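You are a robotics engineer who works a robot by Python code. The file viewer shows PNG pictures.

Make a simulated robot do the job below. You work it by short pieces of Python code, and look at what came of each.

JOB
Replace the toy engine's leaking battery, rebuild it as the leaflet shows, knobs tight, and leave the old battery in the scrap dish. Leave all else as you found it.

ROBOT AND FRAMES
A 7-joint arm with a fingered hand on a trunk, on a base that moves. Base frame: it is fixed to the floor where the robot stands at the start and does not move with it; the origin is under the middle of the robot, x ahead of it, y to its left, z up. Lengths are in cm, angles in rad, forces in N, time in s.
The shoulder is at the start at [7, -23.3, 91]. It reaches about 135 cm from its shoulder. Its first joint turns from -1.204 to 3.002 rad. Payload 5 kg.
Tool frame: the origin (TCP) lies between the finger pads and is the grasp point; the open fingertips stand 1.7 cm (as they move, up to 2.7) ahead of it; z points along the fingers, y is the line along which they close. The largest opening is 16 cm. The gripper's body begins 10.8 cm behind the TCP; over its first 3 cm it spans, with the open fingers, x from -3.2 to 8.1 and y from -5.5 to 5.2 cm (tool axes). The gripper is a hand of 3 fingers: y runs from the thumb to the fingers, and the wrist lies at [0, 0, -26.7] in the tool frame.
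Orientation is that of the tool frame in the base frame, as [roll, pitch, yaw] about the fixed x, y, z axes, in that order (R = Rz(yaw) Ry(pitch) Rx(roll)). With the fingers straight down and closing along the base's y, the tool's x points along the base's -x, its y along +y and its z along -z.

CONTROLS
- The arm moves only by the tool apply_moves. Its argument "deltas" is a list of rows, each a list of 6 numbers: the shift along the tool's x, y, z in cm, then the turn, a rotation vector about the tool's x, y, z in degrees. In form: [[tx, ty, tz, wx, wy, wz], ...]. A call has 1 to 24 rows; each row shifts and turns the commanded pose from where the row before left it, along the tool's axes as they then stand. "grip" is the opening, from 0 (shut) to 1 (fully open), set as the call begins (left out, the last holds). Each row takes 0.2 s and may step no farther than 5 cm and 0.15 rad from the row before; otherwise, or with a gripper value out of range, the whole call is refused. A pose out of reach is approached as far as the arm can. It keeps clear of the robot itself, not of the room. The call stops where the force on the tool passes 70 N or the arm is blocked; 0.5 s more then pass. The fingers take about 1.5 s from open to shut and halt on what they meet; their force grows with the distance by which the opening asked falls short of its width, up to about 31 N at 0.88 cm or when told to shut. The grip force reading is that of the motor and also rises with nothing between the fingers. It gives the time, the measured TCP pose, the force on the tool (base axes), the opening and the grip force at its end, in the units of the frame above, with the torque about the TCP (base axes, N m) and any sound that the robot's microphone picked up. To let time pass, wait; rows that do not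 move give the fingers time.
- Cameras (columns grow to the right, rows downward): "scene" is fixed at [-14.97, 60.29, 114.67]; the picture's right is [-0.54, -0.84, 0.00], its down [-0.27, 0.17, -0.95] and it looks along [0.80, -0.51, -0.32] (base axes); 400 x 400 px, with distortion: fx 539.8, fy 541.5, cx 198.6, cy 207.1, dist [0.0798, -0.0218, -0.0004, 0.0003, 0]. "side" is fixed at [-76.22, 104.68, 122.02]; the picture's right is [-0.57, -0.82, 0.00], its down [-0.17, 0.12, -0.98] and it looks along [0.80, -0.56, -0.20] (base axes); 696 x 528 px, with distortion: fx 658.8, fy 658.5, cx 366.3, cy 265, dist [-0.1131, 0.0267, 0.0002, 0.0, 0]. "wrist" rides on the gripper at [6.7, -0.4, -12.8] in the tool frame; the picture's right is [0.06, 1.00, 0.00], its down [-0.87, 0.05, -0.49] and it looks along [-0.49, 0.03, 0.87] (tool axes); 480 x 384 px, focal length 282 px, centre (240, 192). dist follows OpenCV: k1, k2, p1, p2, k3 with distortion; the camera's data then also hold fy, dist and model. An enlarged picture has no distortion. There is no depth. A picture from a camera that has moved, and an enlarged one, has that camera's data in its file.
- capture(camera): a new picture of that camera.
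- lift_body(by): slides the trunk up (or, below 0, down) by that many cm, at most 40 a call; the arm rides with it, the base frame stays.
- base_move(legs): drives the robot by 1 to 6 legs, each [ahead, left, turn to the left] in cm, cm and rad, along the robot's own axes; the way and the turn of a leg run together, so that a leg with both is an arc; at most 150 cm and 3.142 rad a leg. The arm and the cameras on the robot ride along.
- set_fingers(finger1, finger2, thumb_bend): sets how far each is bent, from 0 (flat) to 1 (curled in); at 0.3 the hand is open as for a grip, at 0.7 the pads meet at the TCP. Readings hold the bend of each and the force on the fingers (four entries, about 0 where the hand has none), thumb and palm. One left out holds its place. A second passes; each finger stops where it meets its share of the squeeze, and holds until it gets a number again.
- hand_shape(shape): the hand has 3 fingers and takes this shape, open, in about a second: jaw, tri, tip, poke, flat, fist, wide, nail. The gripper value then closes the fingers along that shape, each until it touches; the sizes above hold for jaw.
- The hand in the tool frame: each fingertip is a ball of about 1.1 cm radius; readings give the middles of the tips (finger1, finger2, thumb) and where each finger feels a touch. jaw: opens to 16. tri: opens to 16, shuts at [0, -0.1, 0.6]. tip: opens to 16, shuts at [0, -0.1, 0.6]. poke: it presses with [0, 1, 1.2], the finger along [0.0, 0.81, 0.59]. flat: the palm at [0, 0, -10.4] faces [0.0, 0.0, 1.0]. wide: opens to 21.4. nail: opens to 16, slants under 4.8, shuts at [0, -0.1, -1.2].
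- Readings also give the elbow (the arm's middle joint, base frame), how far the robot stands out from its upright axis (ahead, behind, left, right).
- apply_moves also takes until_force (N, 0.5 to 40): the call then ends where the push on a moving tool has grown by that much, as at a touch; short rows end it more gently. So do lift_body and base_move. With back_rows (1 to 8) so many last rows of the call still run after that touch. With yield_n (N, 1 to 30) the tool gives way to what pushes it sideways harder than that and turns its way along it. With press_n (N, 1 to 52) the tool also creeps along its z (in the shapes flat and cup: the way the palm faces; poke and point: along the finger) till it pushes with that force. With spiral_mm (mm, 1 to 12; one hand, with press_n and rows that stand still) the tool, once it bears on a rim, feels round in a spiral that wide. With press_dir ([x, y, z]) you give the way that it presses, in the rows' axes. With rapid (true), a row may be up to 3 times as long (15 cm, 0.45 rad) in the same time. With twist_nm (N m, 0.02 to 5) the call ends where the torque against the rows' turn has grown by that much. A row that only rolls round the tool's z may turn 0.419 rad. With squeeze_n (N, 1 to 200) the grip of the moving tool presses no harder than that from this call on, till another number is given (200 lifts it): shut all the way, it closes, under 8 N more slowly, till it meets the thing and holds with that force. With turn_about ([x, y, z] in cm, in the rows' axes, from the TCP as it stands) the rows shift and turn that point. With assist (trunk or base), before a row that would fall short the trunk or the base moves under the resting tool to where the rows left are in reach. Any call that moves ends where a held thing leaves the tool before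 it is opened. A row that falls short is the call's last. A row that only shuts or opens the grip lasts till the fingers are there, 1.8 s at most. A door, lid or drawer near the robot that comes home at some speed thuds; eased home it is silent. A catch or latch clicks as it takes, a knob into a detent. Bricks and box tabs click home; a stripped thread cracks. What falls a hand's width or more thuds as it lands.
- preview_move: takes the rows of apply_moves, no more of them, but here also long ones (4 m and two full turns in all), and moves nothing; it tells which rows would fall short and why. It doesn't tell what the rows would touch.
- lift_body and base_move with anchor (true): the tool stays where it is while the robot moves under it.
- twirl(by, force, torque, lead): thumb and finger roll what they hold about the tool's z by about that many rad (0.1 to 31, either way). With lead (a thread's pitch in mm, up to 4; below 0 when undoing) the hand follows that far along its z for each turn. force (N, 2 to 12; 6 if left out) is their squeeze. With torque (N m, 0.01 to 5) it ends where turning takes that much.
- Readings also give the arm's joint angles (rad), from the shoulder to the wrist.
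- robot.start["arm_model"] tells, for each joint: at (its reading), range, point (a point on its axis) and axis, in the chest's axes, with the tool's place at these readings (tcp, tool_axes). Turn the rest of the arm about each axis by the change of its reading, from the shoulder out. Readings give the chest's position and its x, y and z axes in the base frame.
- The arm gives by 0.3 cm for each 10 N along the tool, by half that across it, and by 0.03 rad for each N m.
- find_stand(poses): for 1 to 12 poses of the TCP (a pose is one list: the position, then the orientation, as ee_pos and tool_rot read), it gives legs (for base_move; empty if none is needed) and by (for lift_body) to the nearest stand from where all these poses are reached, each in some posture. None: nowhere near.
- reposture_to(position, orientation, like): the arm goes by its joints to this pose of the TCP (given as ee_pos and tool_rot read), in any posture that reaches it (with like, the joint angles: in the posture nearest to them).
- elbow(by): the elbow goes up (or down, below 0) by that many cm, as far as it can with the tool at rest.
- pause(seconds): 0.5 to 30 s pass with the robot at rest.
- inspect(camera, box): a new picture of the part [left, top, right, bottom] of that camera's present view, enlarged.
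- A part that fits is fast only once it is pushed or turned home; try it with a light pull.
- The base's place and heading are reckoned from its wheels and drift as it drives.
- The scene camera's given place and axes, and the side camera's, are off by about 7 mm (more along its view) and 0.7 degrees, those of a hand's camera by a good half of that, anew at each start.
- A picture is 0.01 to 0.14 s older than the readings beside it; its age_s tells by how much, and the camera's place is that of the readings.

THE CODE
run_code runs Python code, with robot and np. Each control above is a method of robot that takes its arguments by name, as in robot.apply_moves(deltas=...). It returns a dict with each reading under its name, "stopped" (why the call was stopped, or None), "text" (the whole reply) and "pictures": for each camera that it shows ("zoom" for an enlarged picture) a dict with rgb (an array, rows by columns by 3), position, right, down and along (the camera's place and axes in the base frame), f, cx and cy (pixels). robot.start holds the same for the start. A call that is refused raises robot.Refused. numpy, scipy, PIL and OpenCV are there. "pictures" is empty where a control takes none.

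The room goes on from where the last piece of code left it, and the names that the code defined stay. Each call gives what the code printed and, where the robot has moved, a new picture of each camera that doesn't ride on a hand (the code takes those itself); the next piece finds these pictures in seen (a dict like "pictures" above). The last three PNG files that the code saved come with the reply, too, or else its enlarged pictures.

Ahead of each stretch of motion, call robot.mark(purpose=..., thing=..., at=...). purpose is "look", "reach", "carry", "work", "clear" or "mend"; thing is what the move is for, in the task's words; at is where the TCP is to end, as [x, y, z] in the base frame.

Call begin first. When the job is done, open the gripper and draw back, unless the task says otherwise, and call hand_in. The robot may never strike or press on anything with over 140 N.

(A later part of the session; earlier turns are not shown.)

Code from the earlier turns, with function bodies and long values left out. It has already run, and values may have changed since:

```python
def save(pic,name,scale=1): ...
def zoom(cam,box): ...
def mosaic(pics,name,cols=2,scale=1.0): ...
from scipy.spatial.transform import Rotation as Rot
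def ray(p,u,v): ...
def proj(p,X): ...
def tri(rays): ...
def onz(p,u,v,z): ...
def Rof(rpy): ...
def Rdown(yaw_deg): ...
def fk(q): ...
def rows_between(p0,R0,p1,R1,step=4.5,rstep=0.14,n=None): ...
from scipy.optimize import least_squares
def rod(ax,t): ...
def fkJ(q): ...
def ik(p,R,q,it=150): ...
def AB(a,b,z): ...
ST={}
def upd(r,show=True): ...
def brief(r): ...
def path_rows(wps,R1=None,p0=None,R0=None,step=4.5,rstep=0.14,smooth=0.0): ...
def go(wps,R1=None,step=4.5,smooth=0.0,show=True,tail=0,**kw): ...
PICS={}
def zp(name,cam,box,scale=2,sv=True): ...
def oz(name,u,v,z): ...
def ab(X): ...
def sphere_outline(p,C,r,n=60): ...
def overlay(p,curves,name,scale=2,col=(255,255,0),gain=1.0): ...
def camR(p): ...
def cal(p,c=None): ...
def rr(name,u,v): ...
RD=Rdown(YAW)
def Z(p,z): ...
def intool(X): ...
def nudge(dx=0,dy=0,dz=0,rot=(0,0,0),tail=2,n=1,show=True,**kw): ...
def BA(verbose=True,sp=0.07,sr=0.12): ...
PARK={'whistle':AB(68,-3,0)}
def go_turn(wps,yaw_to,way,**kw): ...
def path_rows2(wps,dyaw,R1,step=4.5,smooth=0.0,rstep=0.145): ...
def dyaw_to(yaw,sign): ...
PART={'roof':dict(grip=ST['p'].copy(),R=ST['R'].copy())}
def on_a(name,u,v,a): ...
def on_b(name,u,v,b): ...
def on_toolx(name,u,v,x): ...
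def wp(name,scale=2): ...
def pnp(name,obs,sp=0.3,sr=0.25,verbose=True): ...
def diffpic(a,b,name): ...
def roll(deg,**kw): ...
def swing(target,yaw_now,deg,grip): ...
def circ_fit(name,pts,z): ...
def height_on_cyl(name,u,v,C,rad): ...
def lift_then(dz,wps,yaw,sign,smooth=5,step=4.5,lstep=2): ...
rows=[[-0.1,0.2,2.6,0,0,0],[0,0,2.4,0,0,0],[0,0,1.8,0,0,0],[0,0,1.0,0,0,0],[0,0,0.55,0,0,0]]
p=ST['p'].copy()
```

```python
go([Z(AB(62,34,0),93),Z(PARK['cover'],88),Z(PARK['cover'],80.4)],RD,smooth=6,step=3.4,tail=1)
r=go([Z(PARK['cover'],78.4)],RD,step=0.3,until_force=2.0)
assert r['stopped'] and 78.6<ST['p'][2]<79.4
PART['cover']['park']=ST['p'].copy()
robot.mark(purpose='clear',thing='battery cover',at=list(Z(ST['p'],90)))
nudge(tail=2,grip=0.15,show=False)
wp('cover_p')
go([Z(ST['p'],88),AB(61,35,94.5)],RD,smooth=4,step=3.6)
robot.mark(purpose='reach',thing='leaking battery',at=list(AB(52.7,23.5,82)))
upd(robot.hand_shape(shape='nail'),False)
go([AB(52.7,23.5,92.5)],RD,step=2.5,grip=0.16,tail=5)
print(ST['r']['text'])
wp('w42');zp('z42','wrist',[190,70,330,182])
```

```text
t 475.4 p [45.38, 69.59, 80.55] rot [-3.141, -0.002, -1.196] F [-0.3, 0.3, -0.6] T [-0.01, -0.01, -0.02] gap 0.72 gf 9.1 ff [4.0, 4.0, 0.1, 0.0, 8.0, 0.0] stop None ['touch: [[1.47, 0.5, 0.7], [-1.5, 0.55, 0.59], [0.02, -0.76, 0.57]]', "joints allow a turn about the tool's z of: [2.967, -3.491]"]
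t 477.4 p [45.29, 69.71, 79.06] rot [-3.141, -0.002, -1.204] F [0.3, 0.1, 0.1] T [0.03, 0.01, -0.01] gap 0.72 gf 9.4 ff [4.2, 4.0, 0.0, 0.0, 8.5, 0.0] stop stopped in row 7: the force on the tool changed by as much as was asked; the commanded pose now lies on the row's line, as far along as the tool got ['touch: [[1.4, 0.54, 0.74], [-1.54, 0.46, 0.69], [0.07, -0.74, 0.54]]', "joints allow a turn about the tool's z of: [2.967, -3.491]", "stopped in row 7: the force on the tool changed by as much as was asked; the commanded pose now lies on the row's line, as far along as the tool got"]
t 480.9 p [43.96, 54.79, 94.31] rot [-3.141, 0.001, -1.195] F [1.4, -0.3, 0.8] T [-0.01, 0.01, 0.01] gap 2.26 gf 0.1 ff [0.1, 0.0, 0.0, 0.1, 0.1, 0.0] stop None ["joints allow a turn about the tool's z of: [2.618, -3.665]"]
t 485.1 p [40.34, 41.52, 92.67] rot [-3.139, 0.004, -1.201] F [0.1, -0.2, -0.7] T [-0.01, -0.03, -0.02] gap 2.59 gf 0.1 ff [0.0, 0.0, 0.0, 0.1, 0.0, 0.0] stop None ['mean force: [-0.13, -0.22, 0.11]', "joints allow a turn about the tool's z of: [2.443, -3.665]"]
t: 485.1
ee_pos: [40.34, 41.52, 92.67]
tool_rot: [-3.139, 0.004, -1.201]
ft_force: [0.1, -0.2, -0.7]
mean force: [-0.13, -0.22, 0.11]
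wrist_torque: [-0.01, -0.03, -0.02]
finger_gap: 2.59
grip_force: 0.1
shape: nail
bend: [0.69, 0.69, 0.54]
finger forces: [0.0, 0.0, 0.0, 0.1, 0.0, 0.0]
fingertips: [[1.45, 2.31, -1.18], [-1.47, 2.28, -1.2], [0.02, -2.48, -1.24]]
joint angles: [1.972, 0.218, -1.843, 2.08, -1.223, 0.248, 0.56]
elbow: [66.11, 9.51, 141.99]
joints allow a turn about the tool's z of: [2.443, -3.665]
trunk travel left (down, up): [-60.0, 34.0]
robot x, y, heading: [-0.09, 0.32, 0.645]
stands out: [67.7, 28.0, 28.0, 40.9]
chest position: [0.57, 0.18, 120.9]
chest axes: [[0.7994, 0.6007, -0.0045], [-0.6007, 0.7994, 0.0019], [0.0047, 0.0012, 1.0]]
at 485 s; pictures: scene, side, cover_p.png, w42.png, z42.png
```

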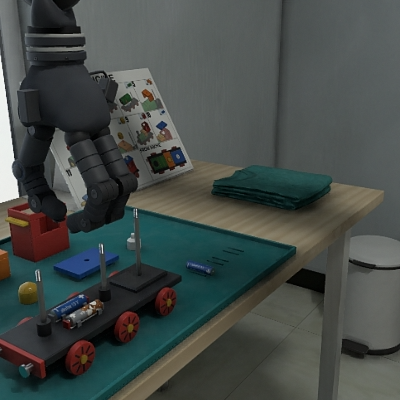

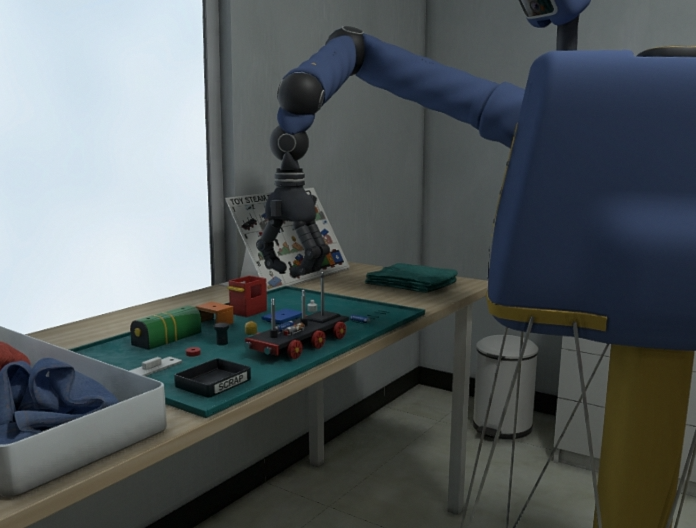

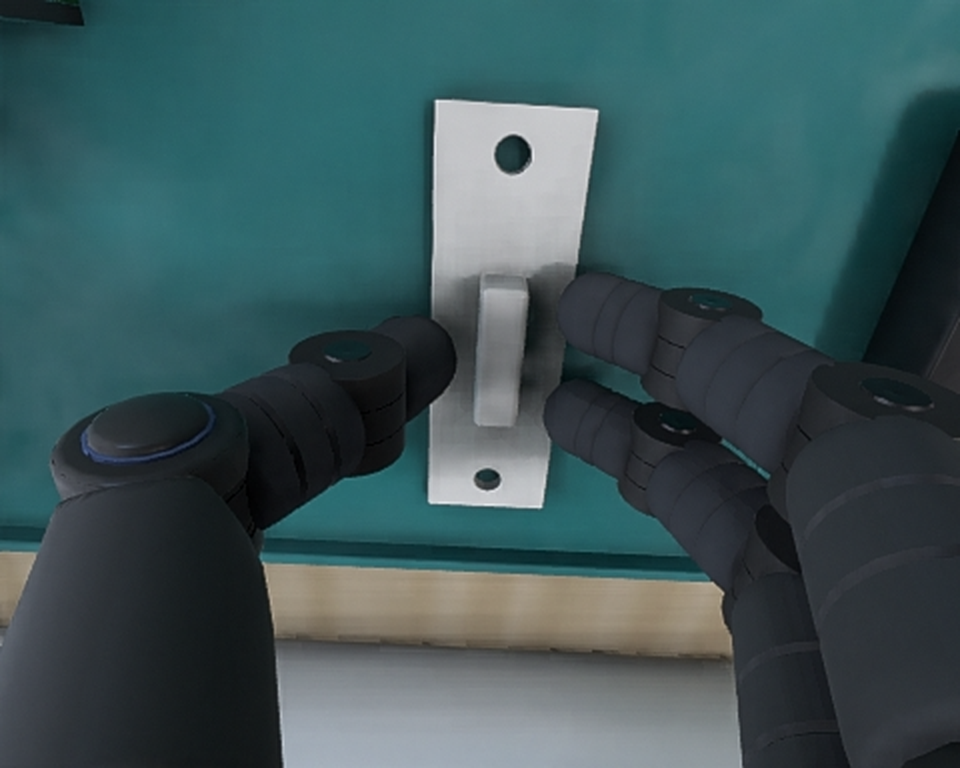

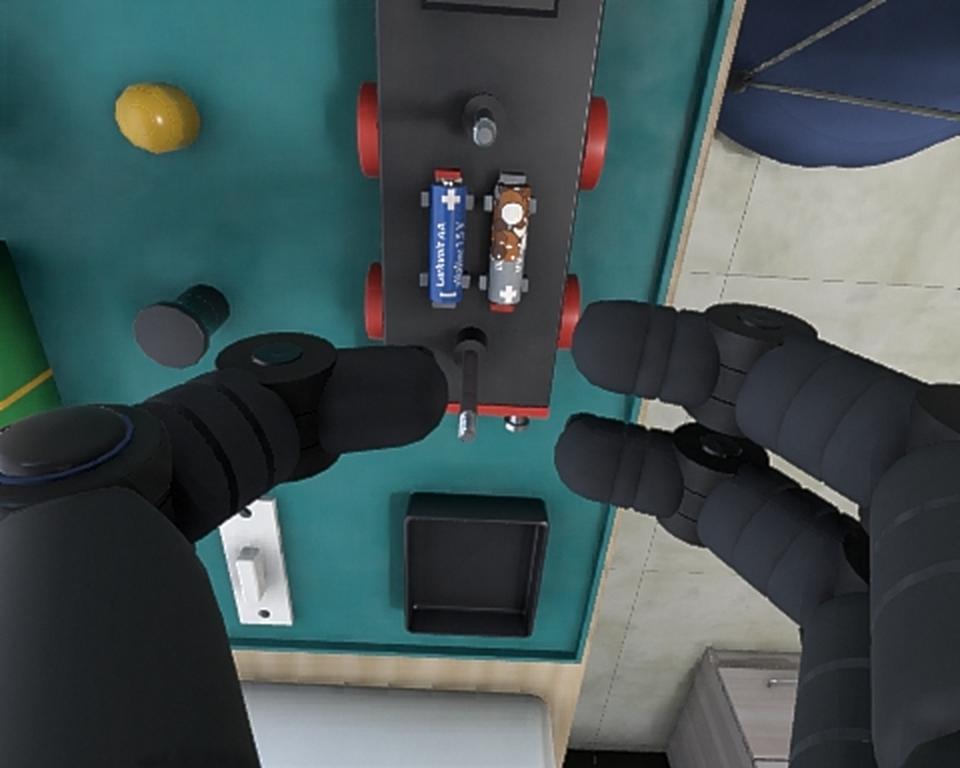

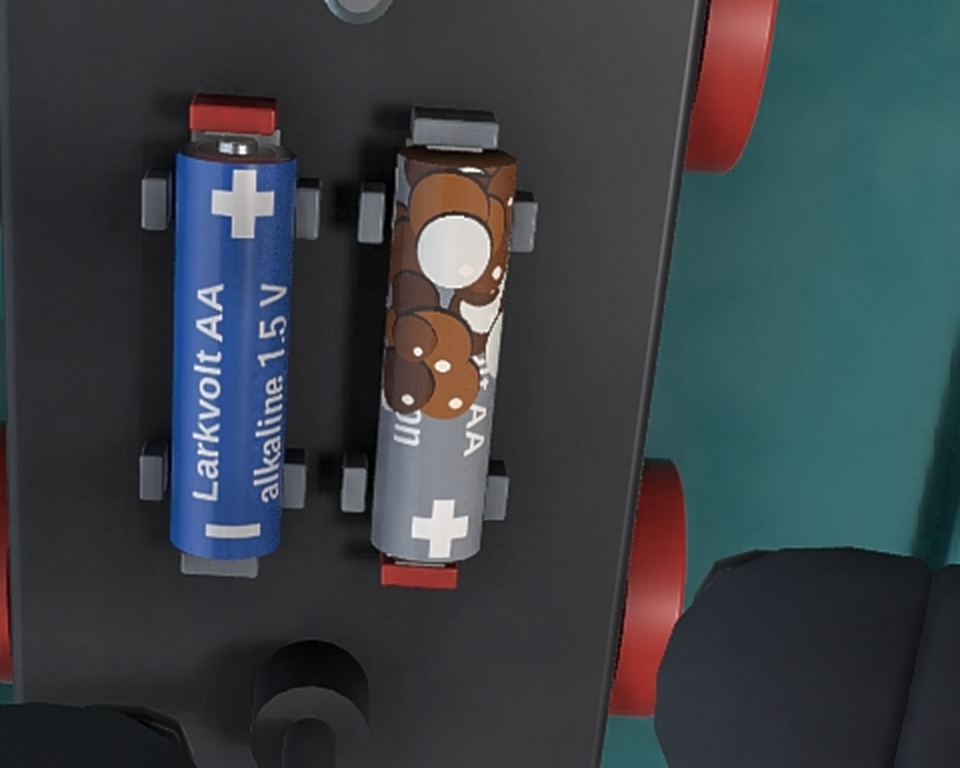

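```python
zp('s42','scene',[45,280,115,350]);zp('s42h','scene',[20,150,150,280])
zp('d42','side',[245,225,340,297],scale=1.5)
for k,q,z in [('old + end L',(372,545),81.55),('old + end R',(480,550),81.55),('old - end L',(398,154),81.55),('old - end R',(517,162),81.55),('good L',(177,152),81.55),('good R',(297,158),81.55),('good L2',(171,540),81.55),('good R2',(281,545),81.55),
  ('tab',(372,217),81.5),('tab',(526,226),81.5),('tab',(353,487),81.5),('tab',(495,496),81.5),('red',(419,576),81.8),('grey',(455,132),81.8)]:
    print(k,ab(oz('z42',*q,z)))
print(ab(oz('w42',485,133,88.6)),ab(oz('w42',467,432,88.8)))
```

```text
old + end L [53.16 25.84 81.55]
old + end R [51.76 25.82 81.55]
old - end L [53.17 20.98 81.55]
old - end R [51.77 20.99 81.55]
good L [55.76 21.11 81.55]
good R [54.35 21.1  81.55]
good L2 [55.76 25.92 81.55]
good R2 [54.34 25.91 81.55]
tab [53.43 21.73 81.5 ]
tab [51.58 21.73 81.5 ]
tab [53.45 25.09 81.5 ]
tab [51.63 25.1  81.5 ]
red [52.54 26.13 81.8 ]
grey [52.54 20.66 81.8 ]
[53.82 18.45 88.6 ] [53.86 28.08 88.8 ]
at 485 s; pictures: s42.png, s42h.png, d42.png
```

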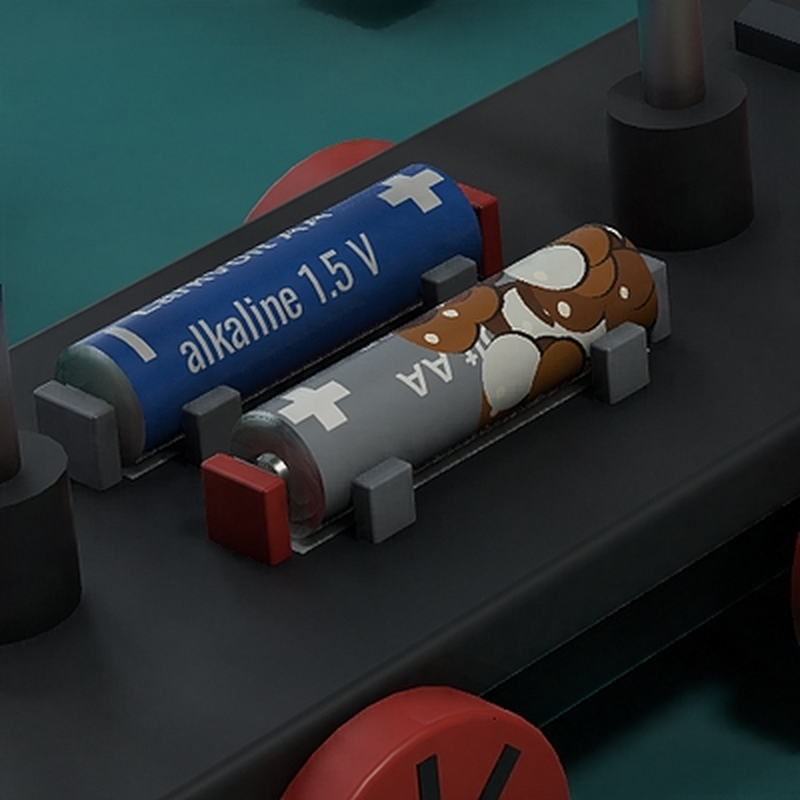

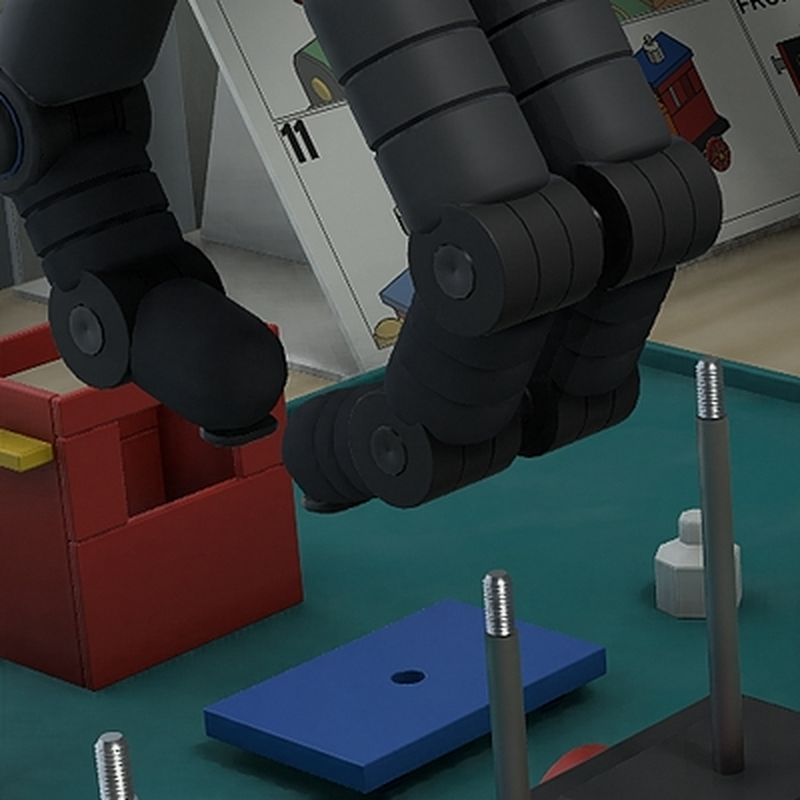

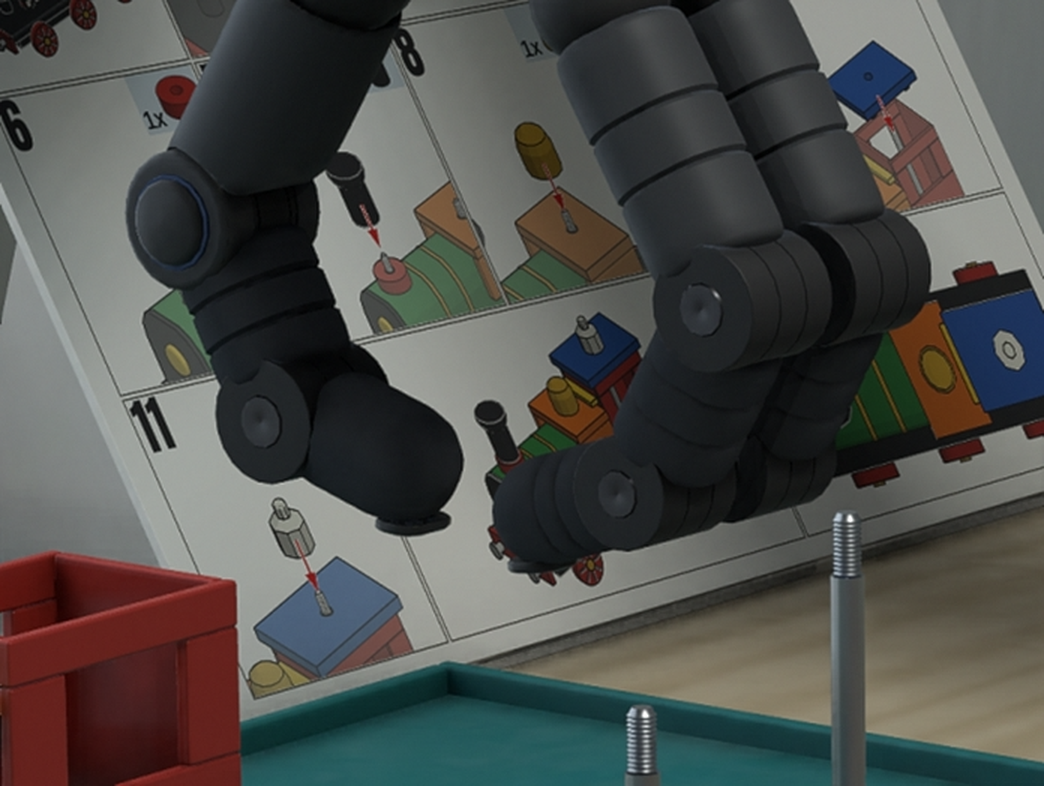

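```python
print('nub',ab(on_a('s42',270,467,52.48)),'red top',ab(on_a('s42',243,474,52.5)),'tab top',ab(on_a('s42',384,472,51.58)),'tab bottom',ab(on_a('s42',392,533,51.47)))
UP=np.array([0,0,1.])
EB=np.array([np.cos(np.radians(111.4)),np.sin(np.radians(111.4)),0]);EA=np.array([EB[1],-EB[0],0])
def Rlean(t,sign=1):
    """sign=+1: tool x forward (fingers on the far side); -1: tool x rearward. The far side is raised by t degrees."""
    t=np.radians(t);x=sign*EB;z=np.sin(t)*EA-np.cos(t)*UP;return np.array([x,np.cross(z,x),z]).T
BAT=AB(52.5,23.5,81.5)
tgt=BAT-0.48*EA+UP*1.41
rows=[[0,0,0,0,0,-22.5]]*8
R180=ST['R']@Rot.from_euler('z',-180,degrees=True).as_matrix()
rows+=path_rows([tgt+UP*3.0],Rlean(17),R0=R180,step=1.5)
rows2=rows+path_rows([tgt],Rlean(17),p0=tgt+UP*3,R0=Rlean(17))+path_rows([tgt+UP*11,AB(53,46,92),AB(53,46,80)],Rlean(17),p0=tgt,R0=Rlean(17),step=8)
print(len(rows),len(rows2),robot.preview_move(deltas=rows2)['text'])
```

```text
nub [52.48 25.84 81.52] red top [52.5  26.18 81.59] tab top [51.58 25.12 81.4 ] tab bottom [51.47 25.18 80.75]
13 20 every row is in reach
fingertips at the last pose, as now bent (base frame): [[33.6, 64.3, 81.8], [34.7, 61.5, 81.8], [29.9, 61.2, 80.5]]
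at 485 s; pictures: scene, side
```

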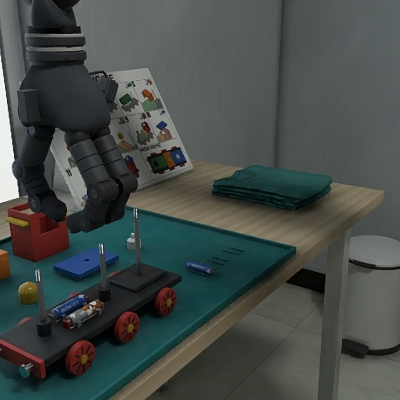

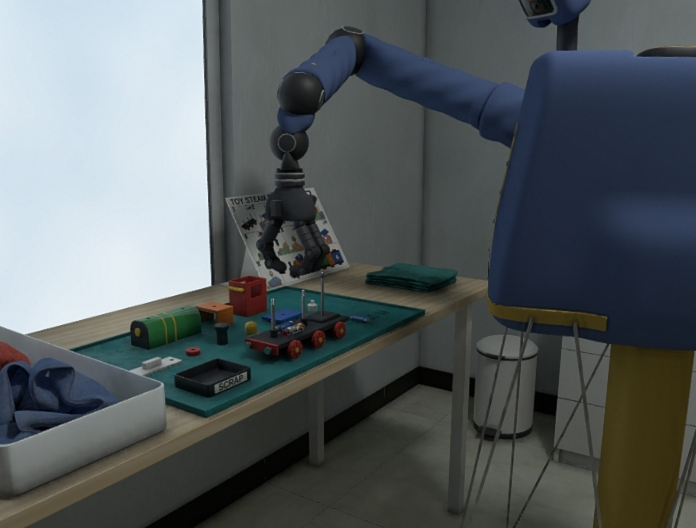

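```python
robot.mark(purpose='reach',thing='leaking battery',at=list(tgt))
upd(robot.hand_shape(shape='tip'),False)
rows=[[0,0,0,0,0,-22.5]]*8
R180=ST['R']@Rot.from_euler('z',-180,degrees=True).as_matrix()
rows+=path_rows([tgt+UP*3.0],Rlean(17),R0=R180,step=1.3)
upd(robot.apply_moves(deltas=rows+[[0]*6]*3,grip=0.08))
print(ab(ST['p']),ST['r']['fingertips'],ST['r']['joint angles'])
wp('w43');zp('z43','wrist',[170,80,350,224]);zp('s43','scene',[35,255,130,350])
```

```text
t 489.9 p [39.85, 40.92, 85.95] rot [2.846, 0.004, 1.941] F [-0.1, 0.0, -0.3] T [0.0, 0.01, 0.0] gap 1.36 gf 0.1 ff [0.1, 0.1, 0.0, 0.0, 0.1, 0.0] stop None ['mean force: [0.26, -0.15, 0.15]', "joints allow a turn about the tool's z of: [5.236, -0.698]"]
[52.12 23.38 85.95] [[1.49, 1.69, 0.55], [-1.52, 1.77, 0.62], [-0.03, -1.75, 0.57]] [2.129, -0.028, -2.117, 2.201, -1.035, -0.04, -2.318]
at 490 s; pictures: scene, side, w43.png, z43.png, s43.png
```

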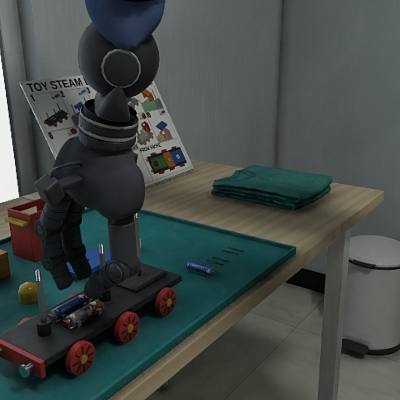

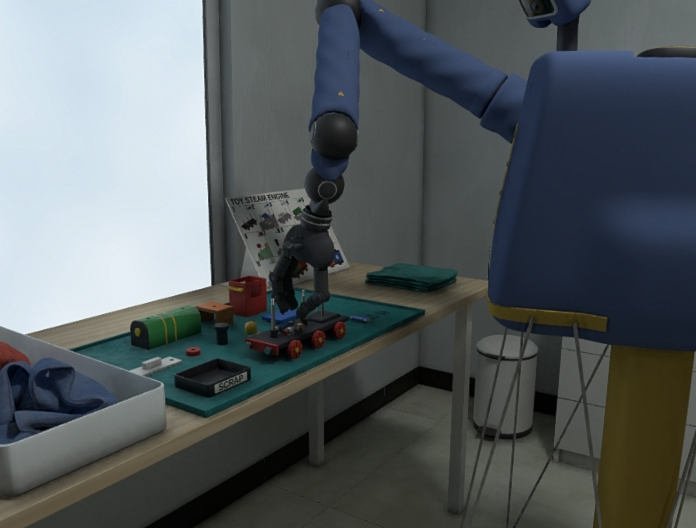

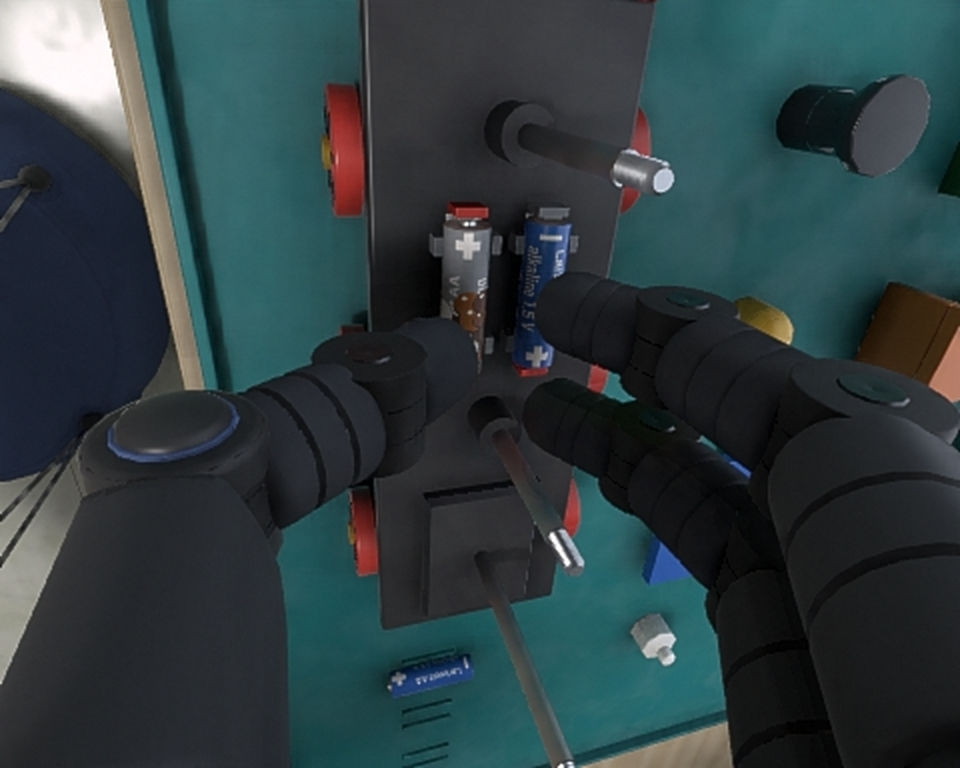

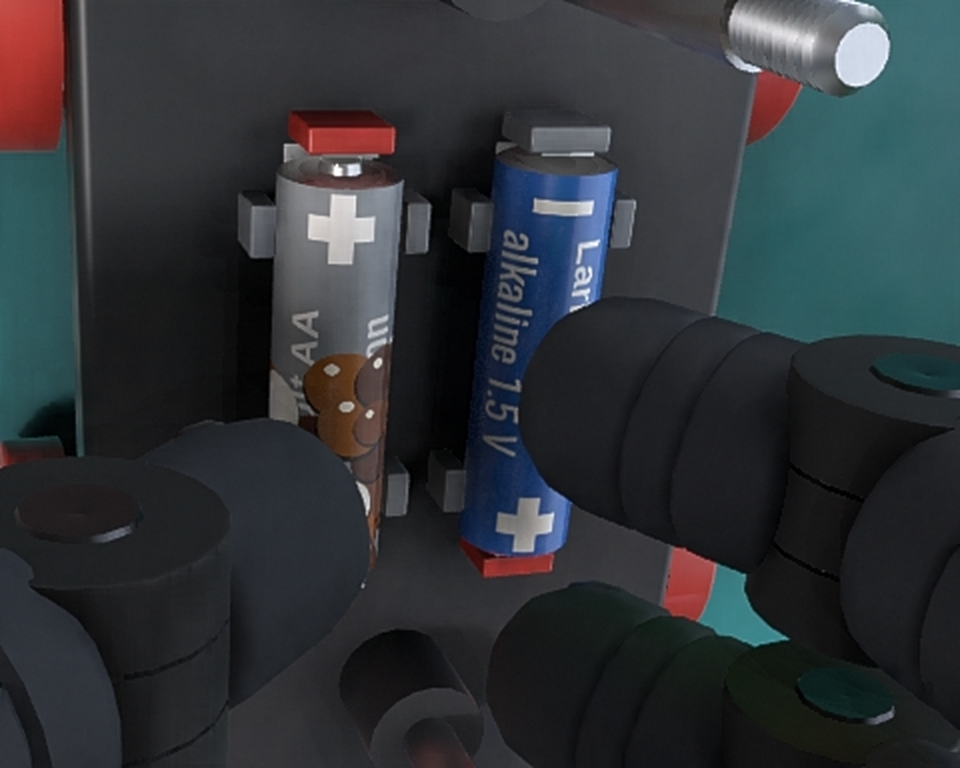

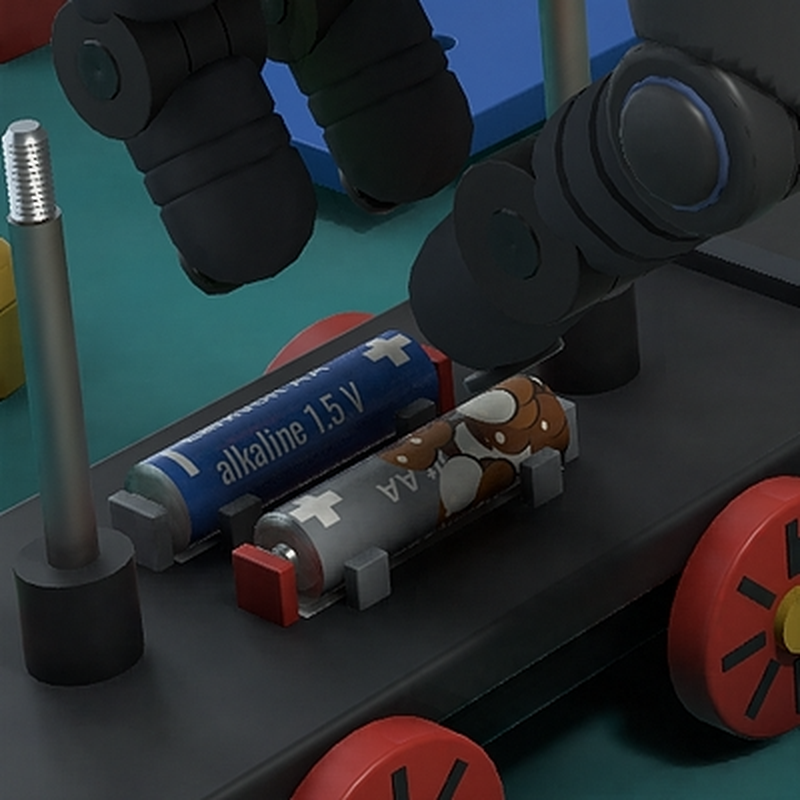

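```python
E0=AB(53.8,23.5,0)
def EN(a,b,z):return E0+EA*a+EB*b+UP*z
def en(X):X=np.array(X);return np.array([(X-E0)@EA,(X-E0)@EB,X[2]])
def pnpm(obs,sp=0.4,sr=0.25,sig=0.02):
    """obs: (picture,u,v,X) all taken at the present pose; gives the true tool pose in the engine's frame"""
    tp=PICS[obs[0][0]]['tp'];tR=PICS[obs[0][0]]['tR'];C={o[0]:cal(PICS[o[0]]) for o in obs}
    def res(x):
        Rr=Rot.from_rotvec(np.radians(x[3:])).as_matrix();e=[]
        for nm,u,v,X in obs:
            p=C[nm];s=p['scale'];q=dict(p);q['position']=tp+x[:3]+Rr@(p['position']-tp)
            for k in('right','down','along'):q[k]=Rr@p[k]
            dep=(X-q['position'])@q['along']
            e.append((proj(q,X)[0]-((np.array([u,v])+.5)/s-.5))*dep/q['f']/np.hypot(sig,1.0/s*dep/q['f']))
        return np.r_[np.concatenate(e),x[:3]/sp,x[3:]/sr]
    r=least_squares(res,np.zeros(6));x=r.x
    print('pnp: true',en(tp+x[:3]),'read',en(tp),'rot',x[3:],'resid',np.round(r.fun[:-6],1))
    return tp+x[:3],Rot.from_rotvec(np.radians(x[3:])).as_matrix()@tR
P1=EN(0,4.85,88.8);P2=EN(0,-4.85,88.6);P3=EN(0,-11.47,91.33)
pt,Rt=pnpm([('z43',862,54,P1),('z43',349,139,EN(-1.3,2.78,81.65)),('z43',570,139,EN(1.3,2.78,81.65)),('z43',517,567,EN(1.3,-2.78,81.65)),('w43',574,568,P2)])
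for t in ST['r']['fingertips']:print(en(pt+Rt@np.array(t)))
```

```text
pnp: true [-1.66 -0.25 86.07] read [-1.68 -0.13 85.95] rot [0.3  0.2  0.25] resid [-1.   1.3  1.1 -1.1 -0.4 -0.9 -0.9 -0.1  1.9  0.9]
[ 0.12  1.25 86.04]
[ 0.22 -1.76 85.99]
[-3.17 -0.28 85.02]
at 490 s; pictures: none, as the robot has not moved
```

```python
def go_rel(pt,Rt,wps,R1,step=1.0,tail=0,show=True,**kw):
    """move from the true pose (pt,Rt), as measured in a picture, through wps"""
    if np.ndim(wps[0])==0:wps=[wps]
    rows=path_rows(wps,R1,p0=pt,R0=Rt,step=step)+[[0]*6]*tail
    return upd(robot.apply_moves(deltas=rows,**kw),show)
R14=Rlean(14)
fb=np.array([0,1.73,0.59])
g=EN(0.0,0,82.8)-R14@fb;print(en(g),en(g+R14@np.array([0,-1.75,0.55])))
rows=path_rows([g+UP*1.0],R14,p0=pt,R0=Rt,step=0.8)+path_rows([g-UP*0.4],R14,p0=g+UP*1.0,R0=R14,step=0.2)
r=upd(robot.apply_moves(deltas=rows,until_force=3.0))
print(r['fingertips'],en(ST['p']))
zp('z44','wrist',[170,100,350,244]);zp('s44','scene',[45,275,120,350])
```

```text
[-1.82  0.   82.95] [-3.39  0.   82.  ]
t 492.6 p [39.54, 41.24, 82.77] rot [2.898, 0.004, 1.942] F [0.1, 0.5, 1.5] T [0.01, 0.01, -0.01] gap 1.26 gf 0.0 ff [0.0, 0.0, 0.0, 0.0, 1.3, 0.0] stop stopped in row 10: the force on the tool changed by as much as was asked; the commanded pose now lies on the row's line, as far along as the tool got ['touch: [-, -, [0.31, -1.97, 1.99]]', "joints allow a turn about the tool's z of: [5.411, -0.698]", "stopped in row 10: the force on the tool changed by as much as was asked; the commanded pose now lies on the row's line, as far along as the tool got"]
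[[1.49, 1.69, 0.55], [-1.52, 1.77, 0.62], [-0.03, -1.75, 0.57]] [-1.86  0.28 82.77]
at 493 s; pictures: scene, side, z44.png, s44.png
```

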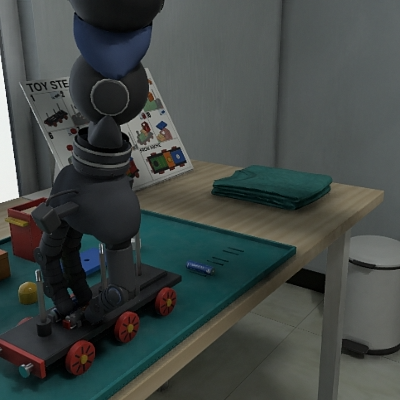

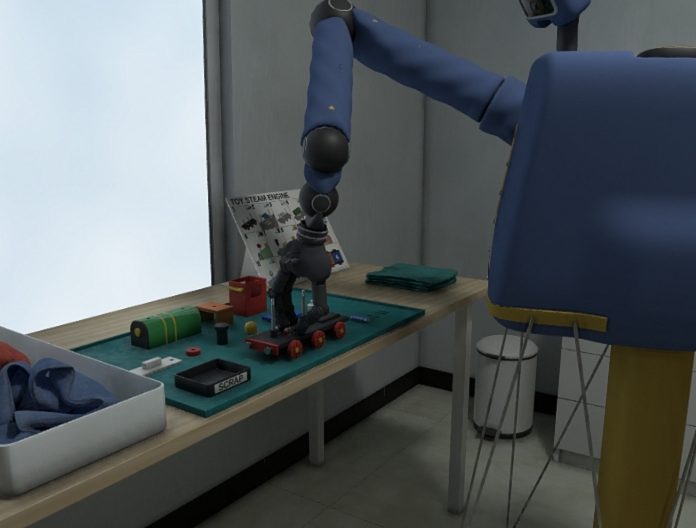

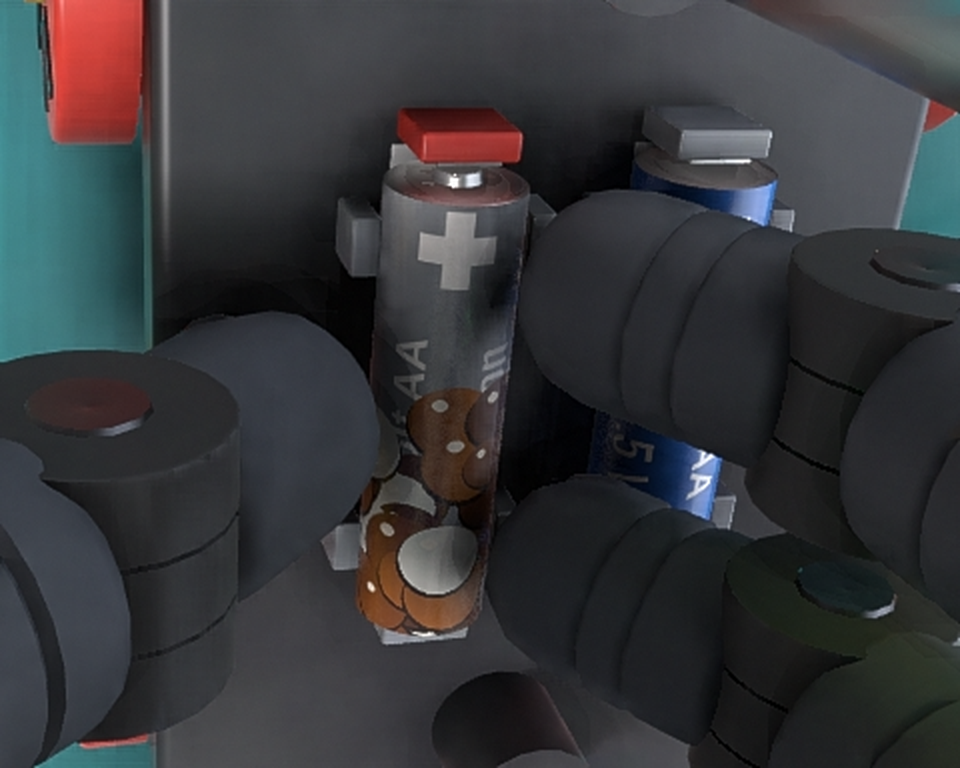

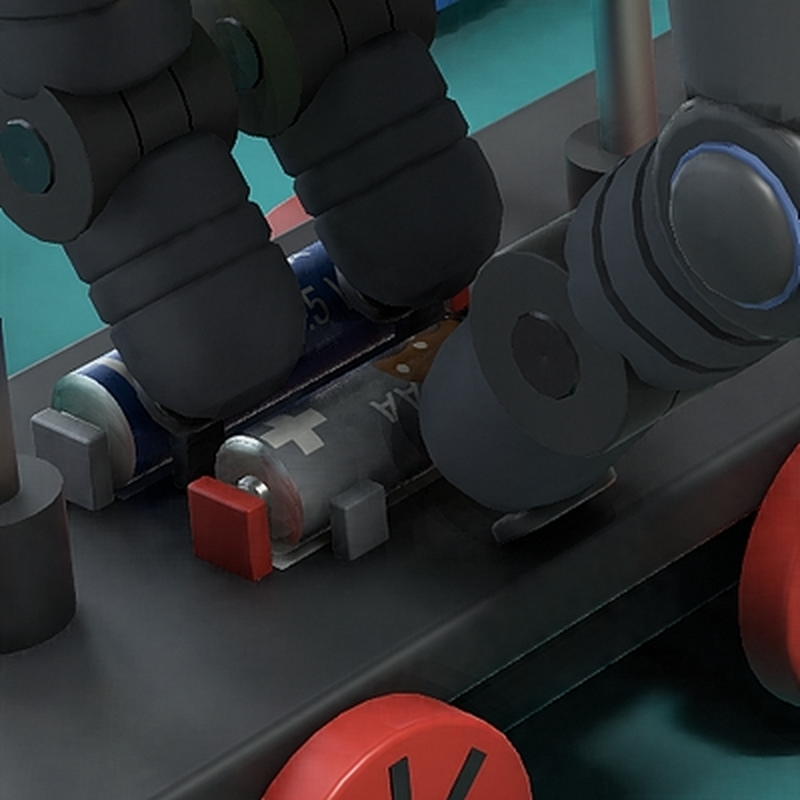

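```python
wp('w44',2)
pt,Rt=pnpm([('z44',470,146,EN(-1.3,2.78,81.65)),('z44',723,143,EN(1.3,2.78,81.65)),('z44',424,637,EN(-1.3,-2.78,81.65))],sr=0.2)
for t in ST['r']['fingertips']:
    c=en(pt+Rt@np.array(t));print(c,'to old',np.hypot(c[0]+1.3,c[2]-81.5),'ang',np.degrees(np.arctan2(c[2]-81.5,abs(c[0]+1.3))),'to good',np.hypot(c[0]-1.3,c[2]-81.5))
print('touch',en(pt+Rt@np.array([0.31,-1.97,1.99])))
```

```text
pnp: true [-1.71  0.21 82.7 ] read [-1.86  0.28 82.77] rot [ 0.05 -0.   -0.05] resid [-0.1  0.1  0.4  0.2 -0.3 -0.3]
[ 0.07  1.7  82.56] to old 1.7348288567797383 ang 37.85629608398198 to good 1.6269578682845995
[ 0.15 -1.31 82.53] to old 1.779932666008036 ang 35.19645670897853 to good 1.537733169335154
[-3.27  0.18 81.72] to old 1.9807013309362176 ang 6.359995908486226 to good 4.573776946526573
touch [-3.14  0.52 80.29]
at 493 s; pictures: w44.png
```

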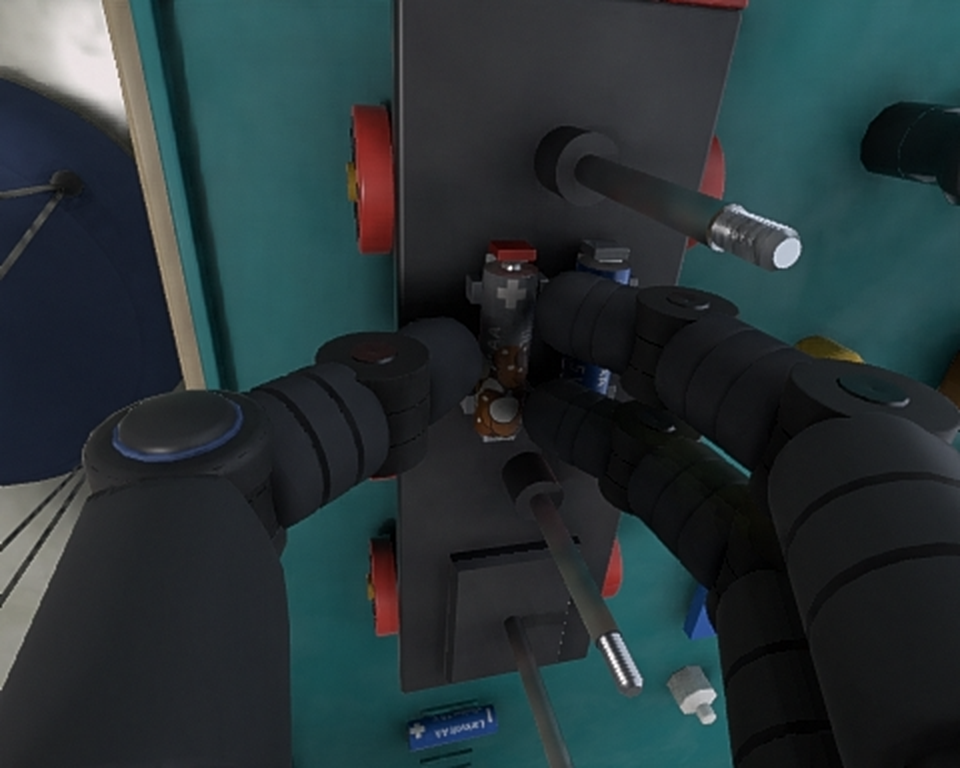

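```python
pt,Rt=pnpm([('z44',470,146,EN(-1.3,2.78,81.65)),('z44',723,143,EN(1.3,2.78,81.65)),('z44',424,637,EN(-1.3,-2.78,81.65)),('w44',785,251,P1),('w44',629,684,P2)],sr=0.2)
for t in ST['r']['fingertips']:
    c=en(pt+Rt@np.array(t));print(c,'to old',np.hypot(c[0]+1.3,c[2]-81.5),'ang',np.degrees(np.arctan2(c[2]-81.5,abs(c[0]+1.3))),'to good',np.hypot(c[0]-1.3,c[2]-81.5))
print('touch',en(pt+Rt@np.array([0.31,-1.97,1.99])))
ps=cal(PICS['s44'])
cur=[sphere_outline(ps,pt+Rt@np.array(t),1.05) for t in ST['r']['fingertips']]
th=np.linspace(0,2*np.pi,40)
cur+=[np.array([EN(a+0.71*np.cos(x),b,81.5+0.71*np.sin(x)) for x in th]) for a,b in[(-1.3,2.4),(1.3,2.5)]]+[[EN(-1.3,2.78,81.65)],[pt+Rt@np.array([0.31,-1.97,1.99])]]
overlay(ps,cur,'o1.png',2.5,gain=1.8)
```

```text
pnp: true [-1.77  0.24 82.88] read [-1.86  0.28 82.77] rot [0.37 0.15 0.29] resid [ 0.5 -0.9 -0.7 -0.  -0.4 -3.2 -1.6  2.4  2.9  2.5]
[-0.    1.74 82.76] to old 1.8082465703049573 ang 44.19774599973764 to good 1.813414406891777
[ 0.1  -1.27 82.7 ] to old 1.845254553941015 ang 40.6856875417989 to good 1.6996638571551355
[-3.33  0.21 81.91] to old 2.0732997635202643 ang 11.31702935487377 to good 4.650817765423479
touch [-3.2   0.56 80.48]
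at 493 s; pictures: o1.png
```

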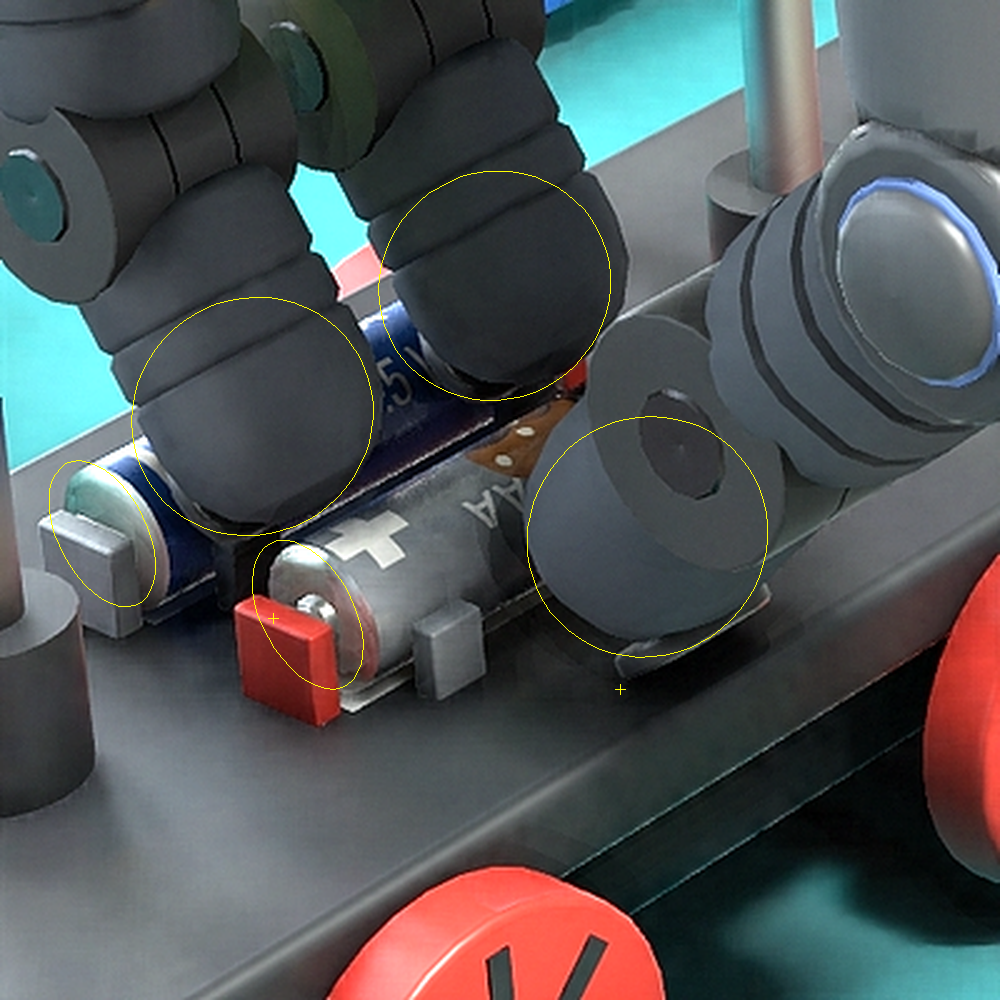

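```python
r=upd(robot.apply_moves(deltas=[[0,0,0,1.0,0,0]]*3+[[0]*6],turn_about=[0,-1.9,1.9],until_force=3.0))
r=nudge(tail=3,grip=0.0,squeeze_n=7)
print(r['fingertips'],en(ST['p']))
zp('z45','wrist',[170,100,350,244]);zp('s45','scene',[45,275,120,350])
```

```text
t 494.1 p [39.49, 40.93, 82.91] rot [2.947, 0.003, 1.943] F [0.5, -0.7, 1.4] T [-0.04, 0.01, 0.0] gap 1.23 gf 0.1 ff [0.0, 0.0, 0.0, 0.0, 0.8, 0.0] stop stopped in row 4: the force on the tool changed by as much as was asked; the commanded pose now lies on the row's line, as far along as the tool got ['touch: [-, -, [0.44, -2.08, 1.89]]', "joints allow a turn about the tool's z of: [5.411, -0.698]", "stopped in row 4: the force on the tool changed by as much as was asked; the commanded pose now lies on the row's line, as far along as the tool got"]
t 495.6 p [39.74, 41.03, 82.94] rot [2.943, 0.002, 1.943] F [3.5, 0.7, 3.0] T [0.0, -0.02, -0.01] gap 0.42 gf 5.1 ff [2.3, 2.1, 0.0, 0.1, 1.9, 0.1] stop None ['mean force: [1.08, 0.36, 1.65]', 'touch: [[1.49, 0.49, 1.24], [-1.44, 0.48, 1.23], [0.02, -0.46, 1.27]]', "joints allow a turn about the tool's z of: [5.411, -0.698]"]
[[1.47, 1.2, 0.51], [-1.49, 1.21, 0.57], [0.01, -1.05, 0.38]] [-1.75  0.01 82.94]
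at 496 s; pictures: scene, side, z45.png, s45.png
```

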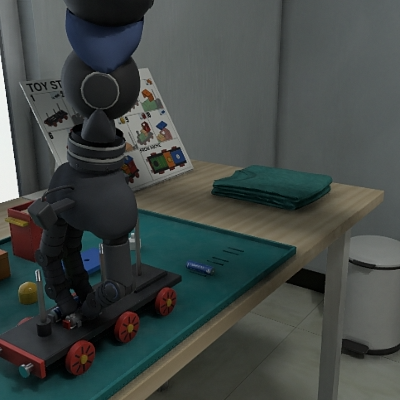

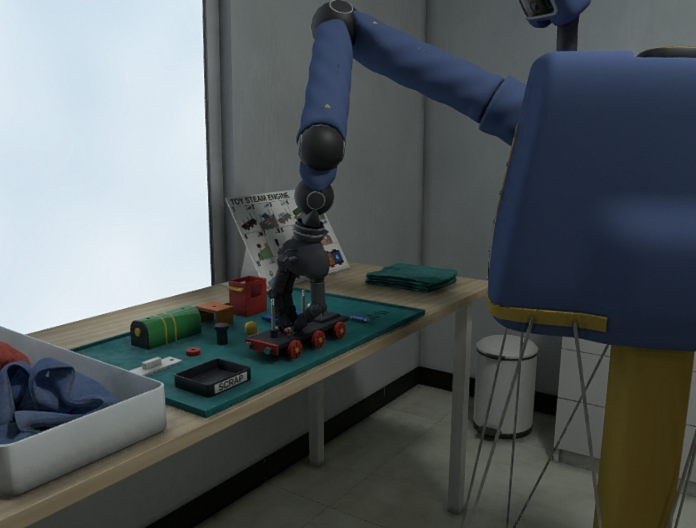

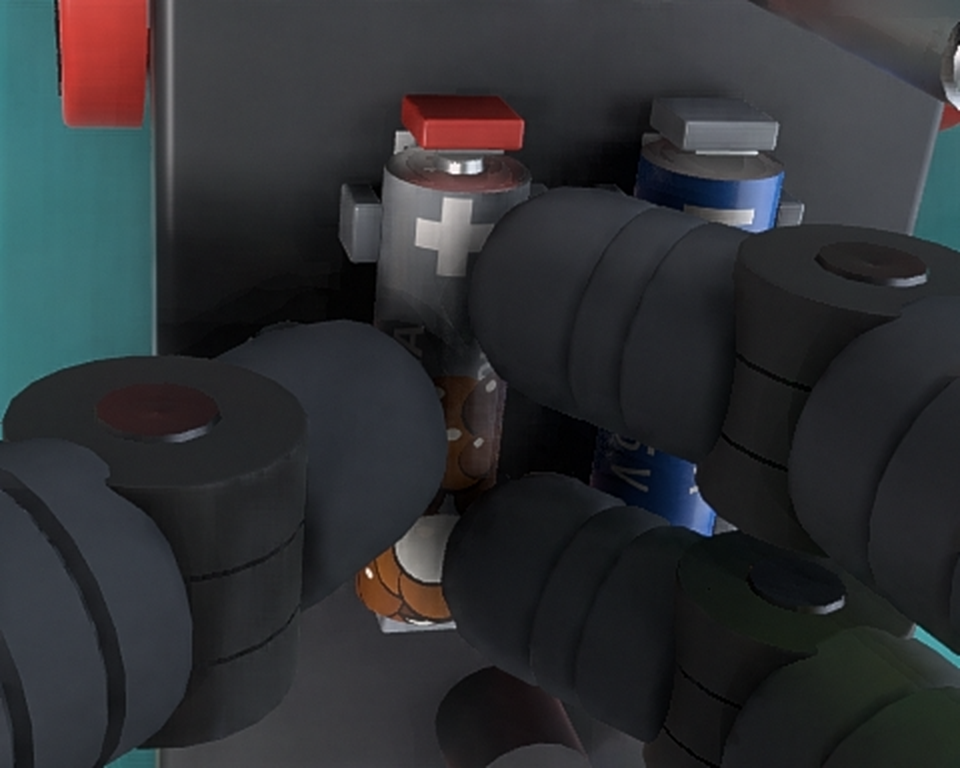

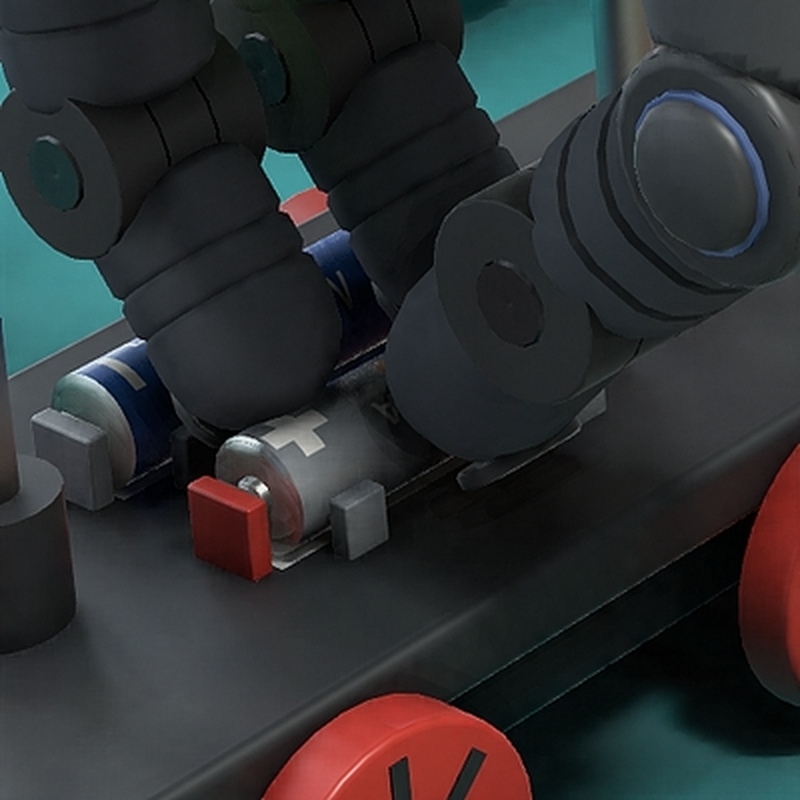

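```python
robot.mark(purpose='mend',thing='leaking battery',at=list(ST['p']-UP*0.3))
r=upd(robot.apply_moves(deltas=[[0]*6,[0]*6,[-0.1,0.0,0,3.6,0,0],[0]*6],grip=0.058))
print(r['fingertips'])
r=upd(robot.apply_moves(deltas=[[0,-0.013,0.1,0,0,0]]*7,until_force=6.0))
print(r['fingertips'],en(ST['p']))
zp('z46','wrist',[170,100,350,244]);zp('s46','scene',[45,275,120,350])
```

```text
t 497.4 p [39.66, 41.04, 83.0] rot [3.006, 0.007, 1.943] F [0.5, -0.3, -0.7] T [-0.04, 0.02, -0.01] gap 1.04 gf 0.1 ff [0.1, 0.1, 0.0, 0.1, 0.1, 0.1] stop None ["joints allow a turn about the tool's z of: [5.411, -0.524]"]
[[1.43, 1.5, 0.65], [-1.47, 1.57, 0.58], [-0.02, -1.54, 0.39]]
t 498.8 p [39.69, 40.99, 82.95] rot [3.005, 0.007, 1.943] F [0.6, 0.4, 1.4] T [0.02, -0.03, -0.01] gap 1.02 gf 0.0 ff [1.4, 0.5, 0.1, 0.0, 0.1, 0.1] stop stopped in row 4: the force on the tool changed by as much as was asked; the commanded pose now lies on the row's line, as far along as the tool got ['touch: [[1.82, 1.09, 1.61], [-1.53, 0.7, 1.21], -]', "joints allow a turn about the tool's z of: [5.411, -0.524]", "stopped in row 4: the force on the tool changed by as much as was asked; the commanded pose now lies on the row's line, as far along as the tool got"]
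[[1.43, 1.5, 0.65], [-1.47, 1.57, 0.58], [-0.02, -1.54, 0.39]] [-1.81 -0.01 82.95]
at 499 s; pictures: scene, side, z46.png, s46.png
```

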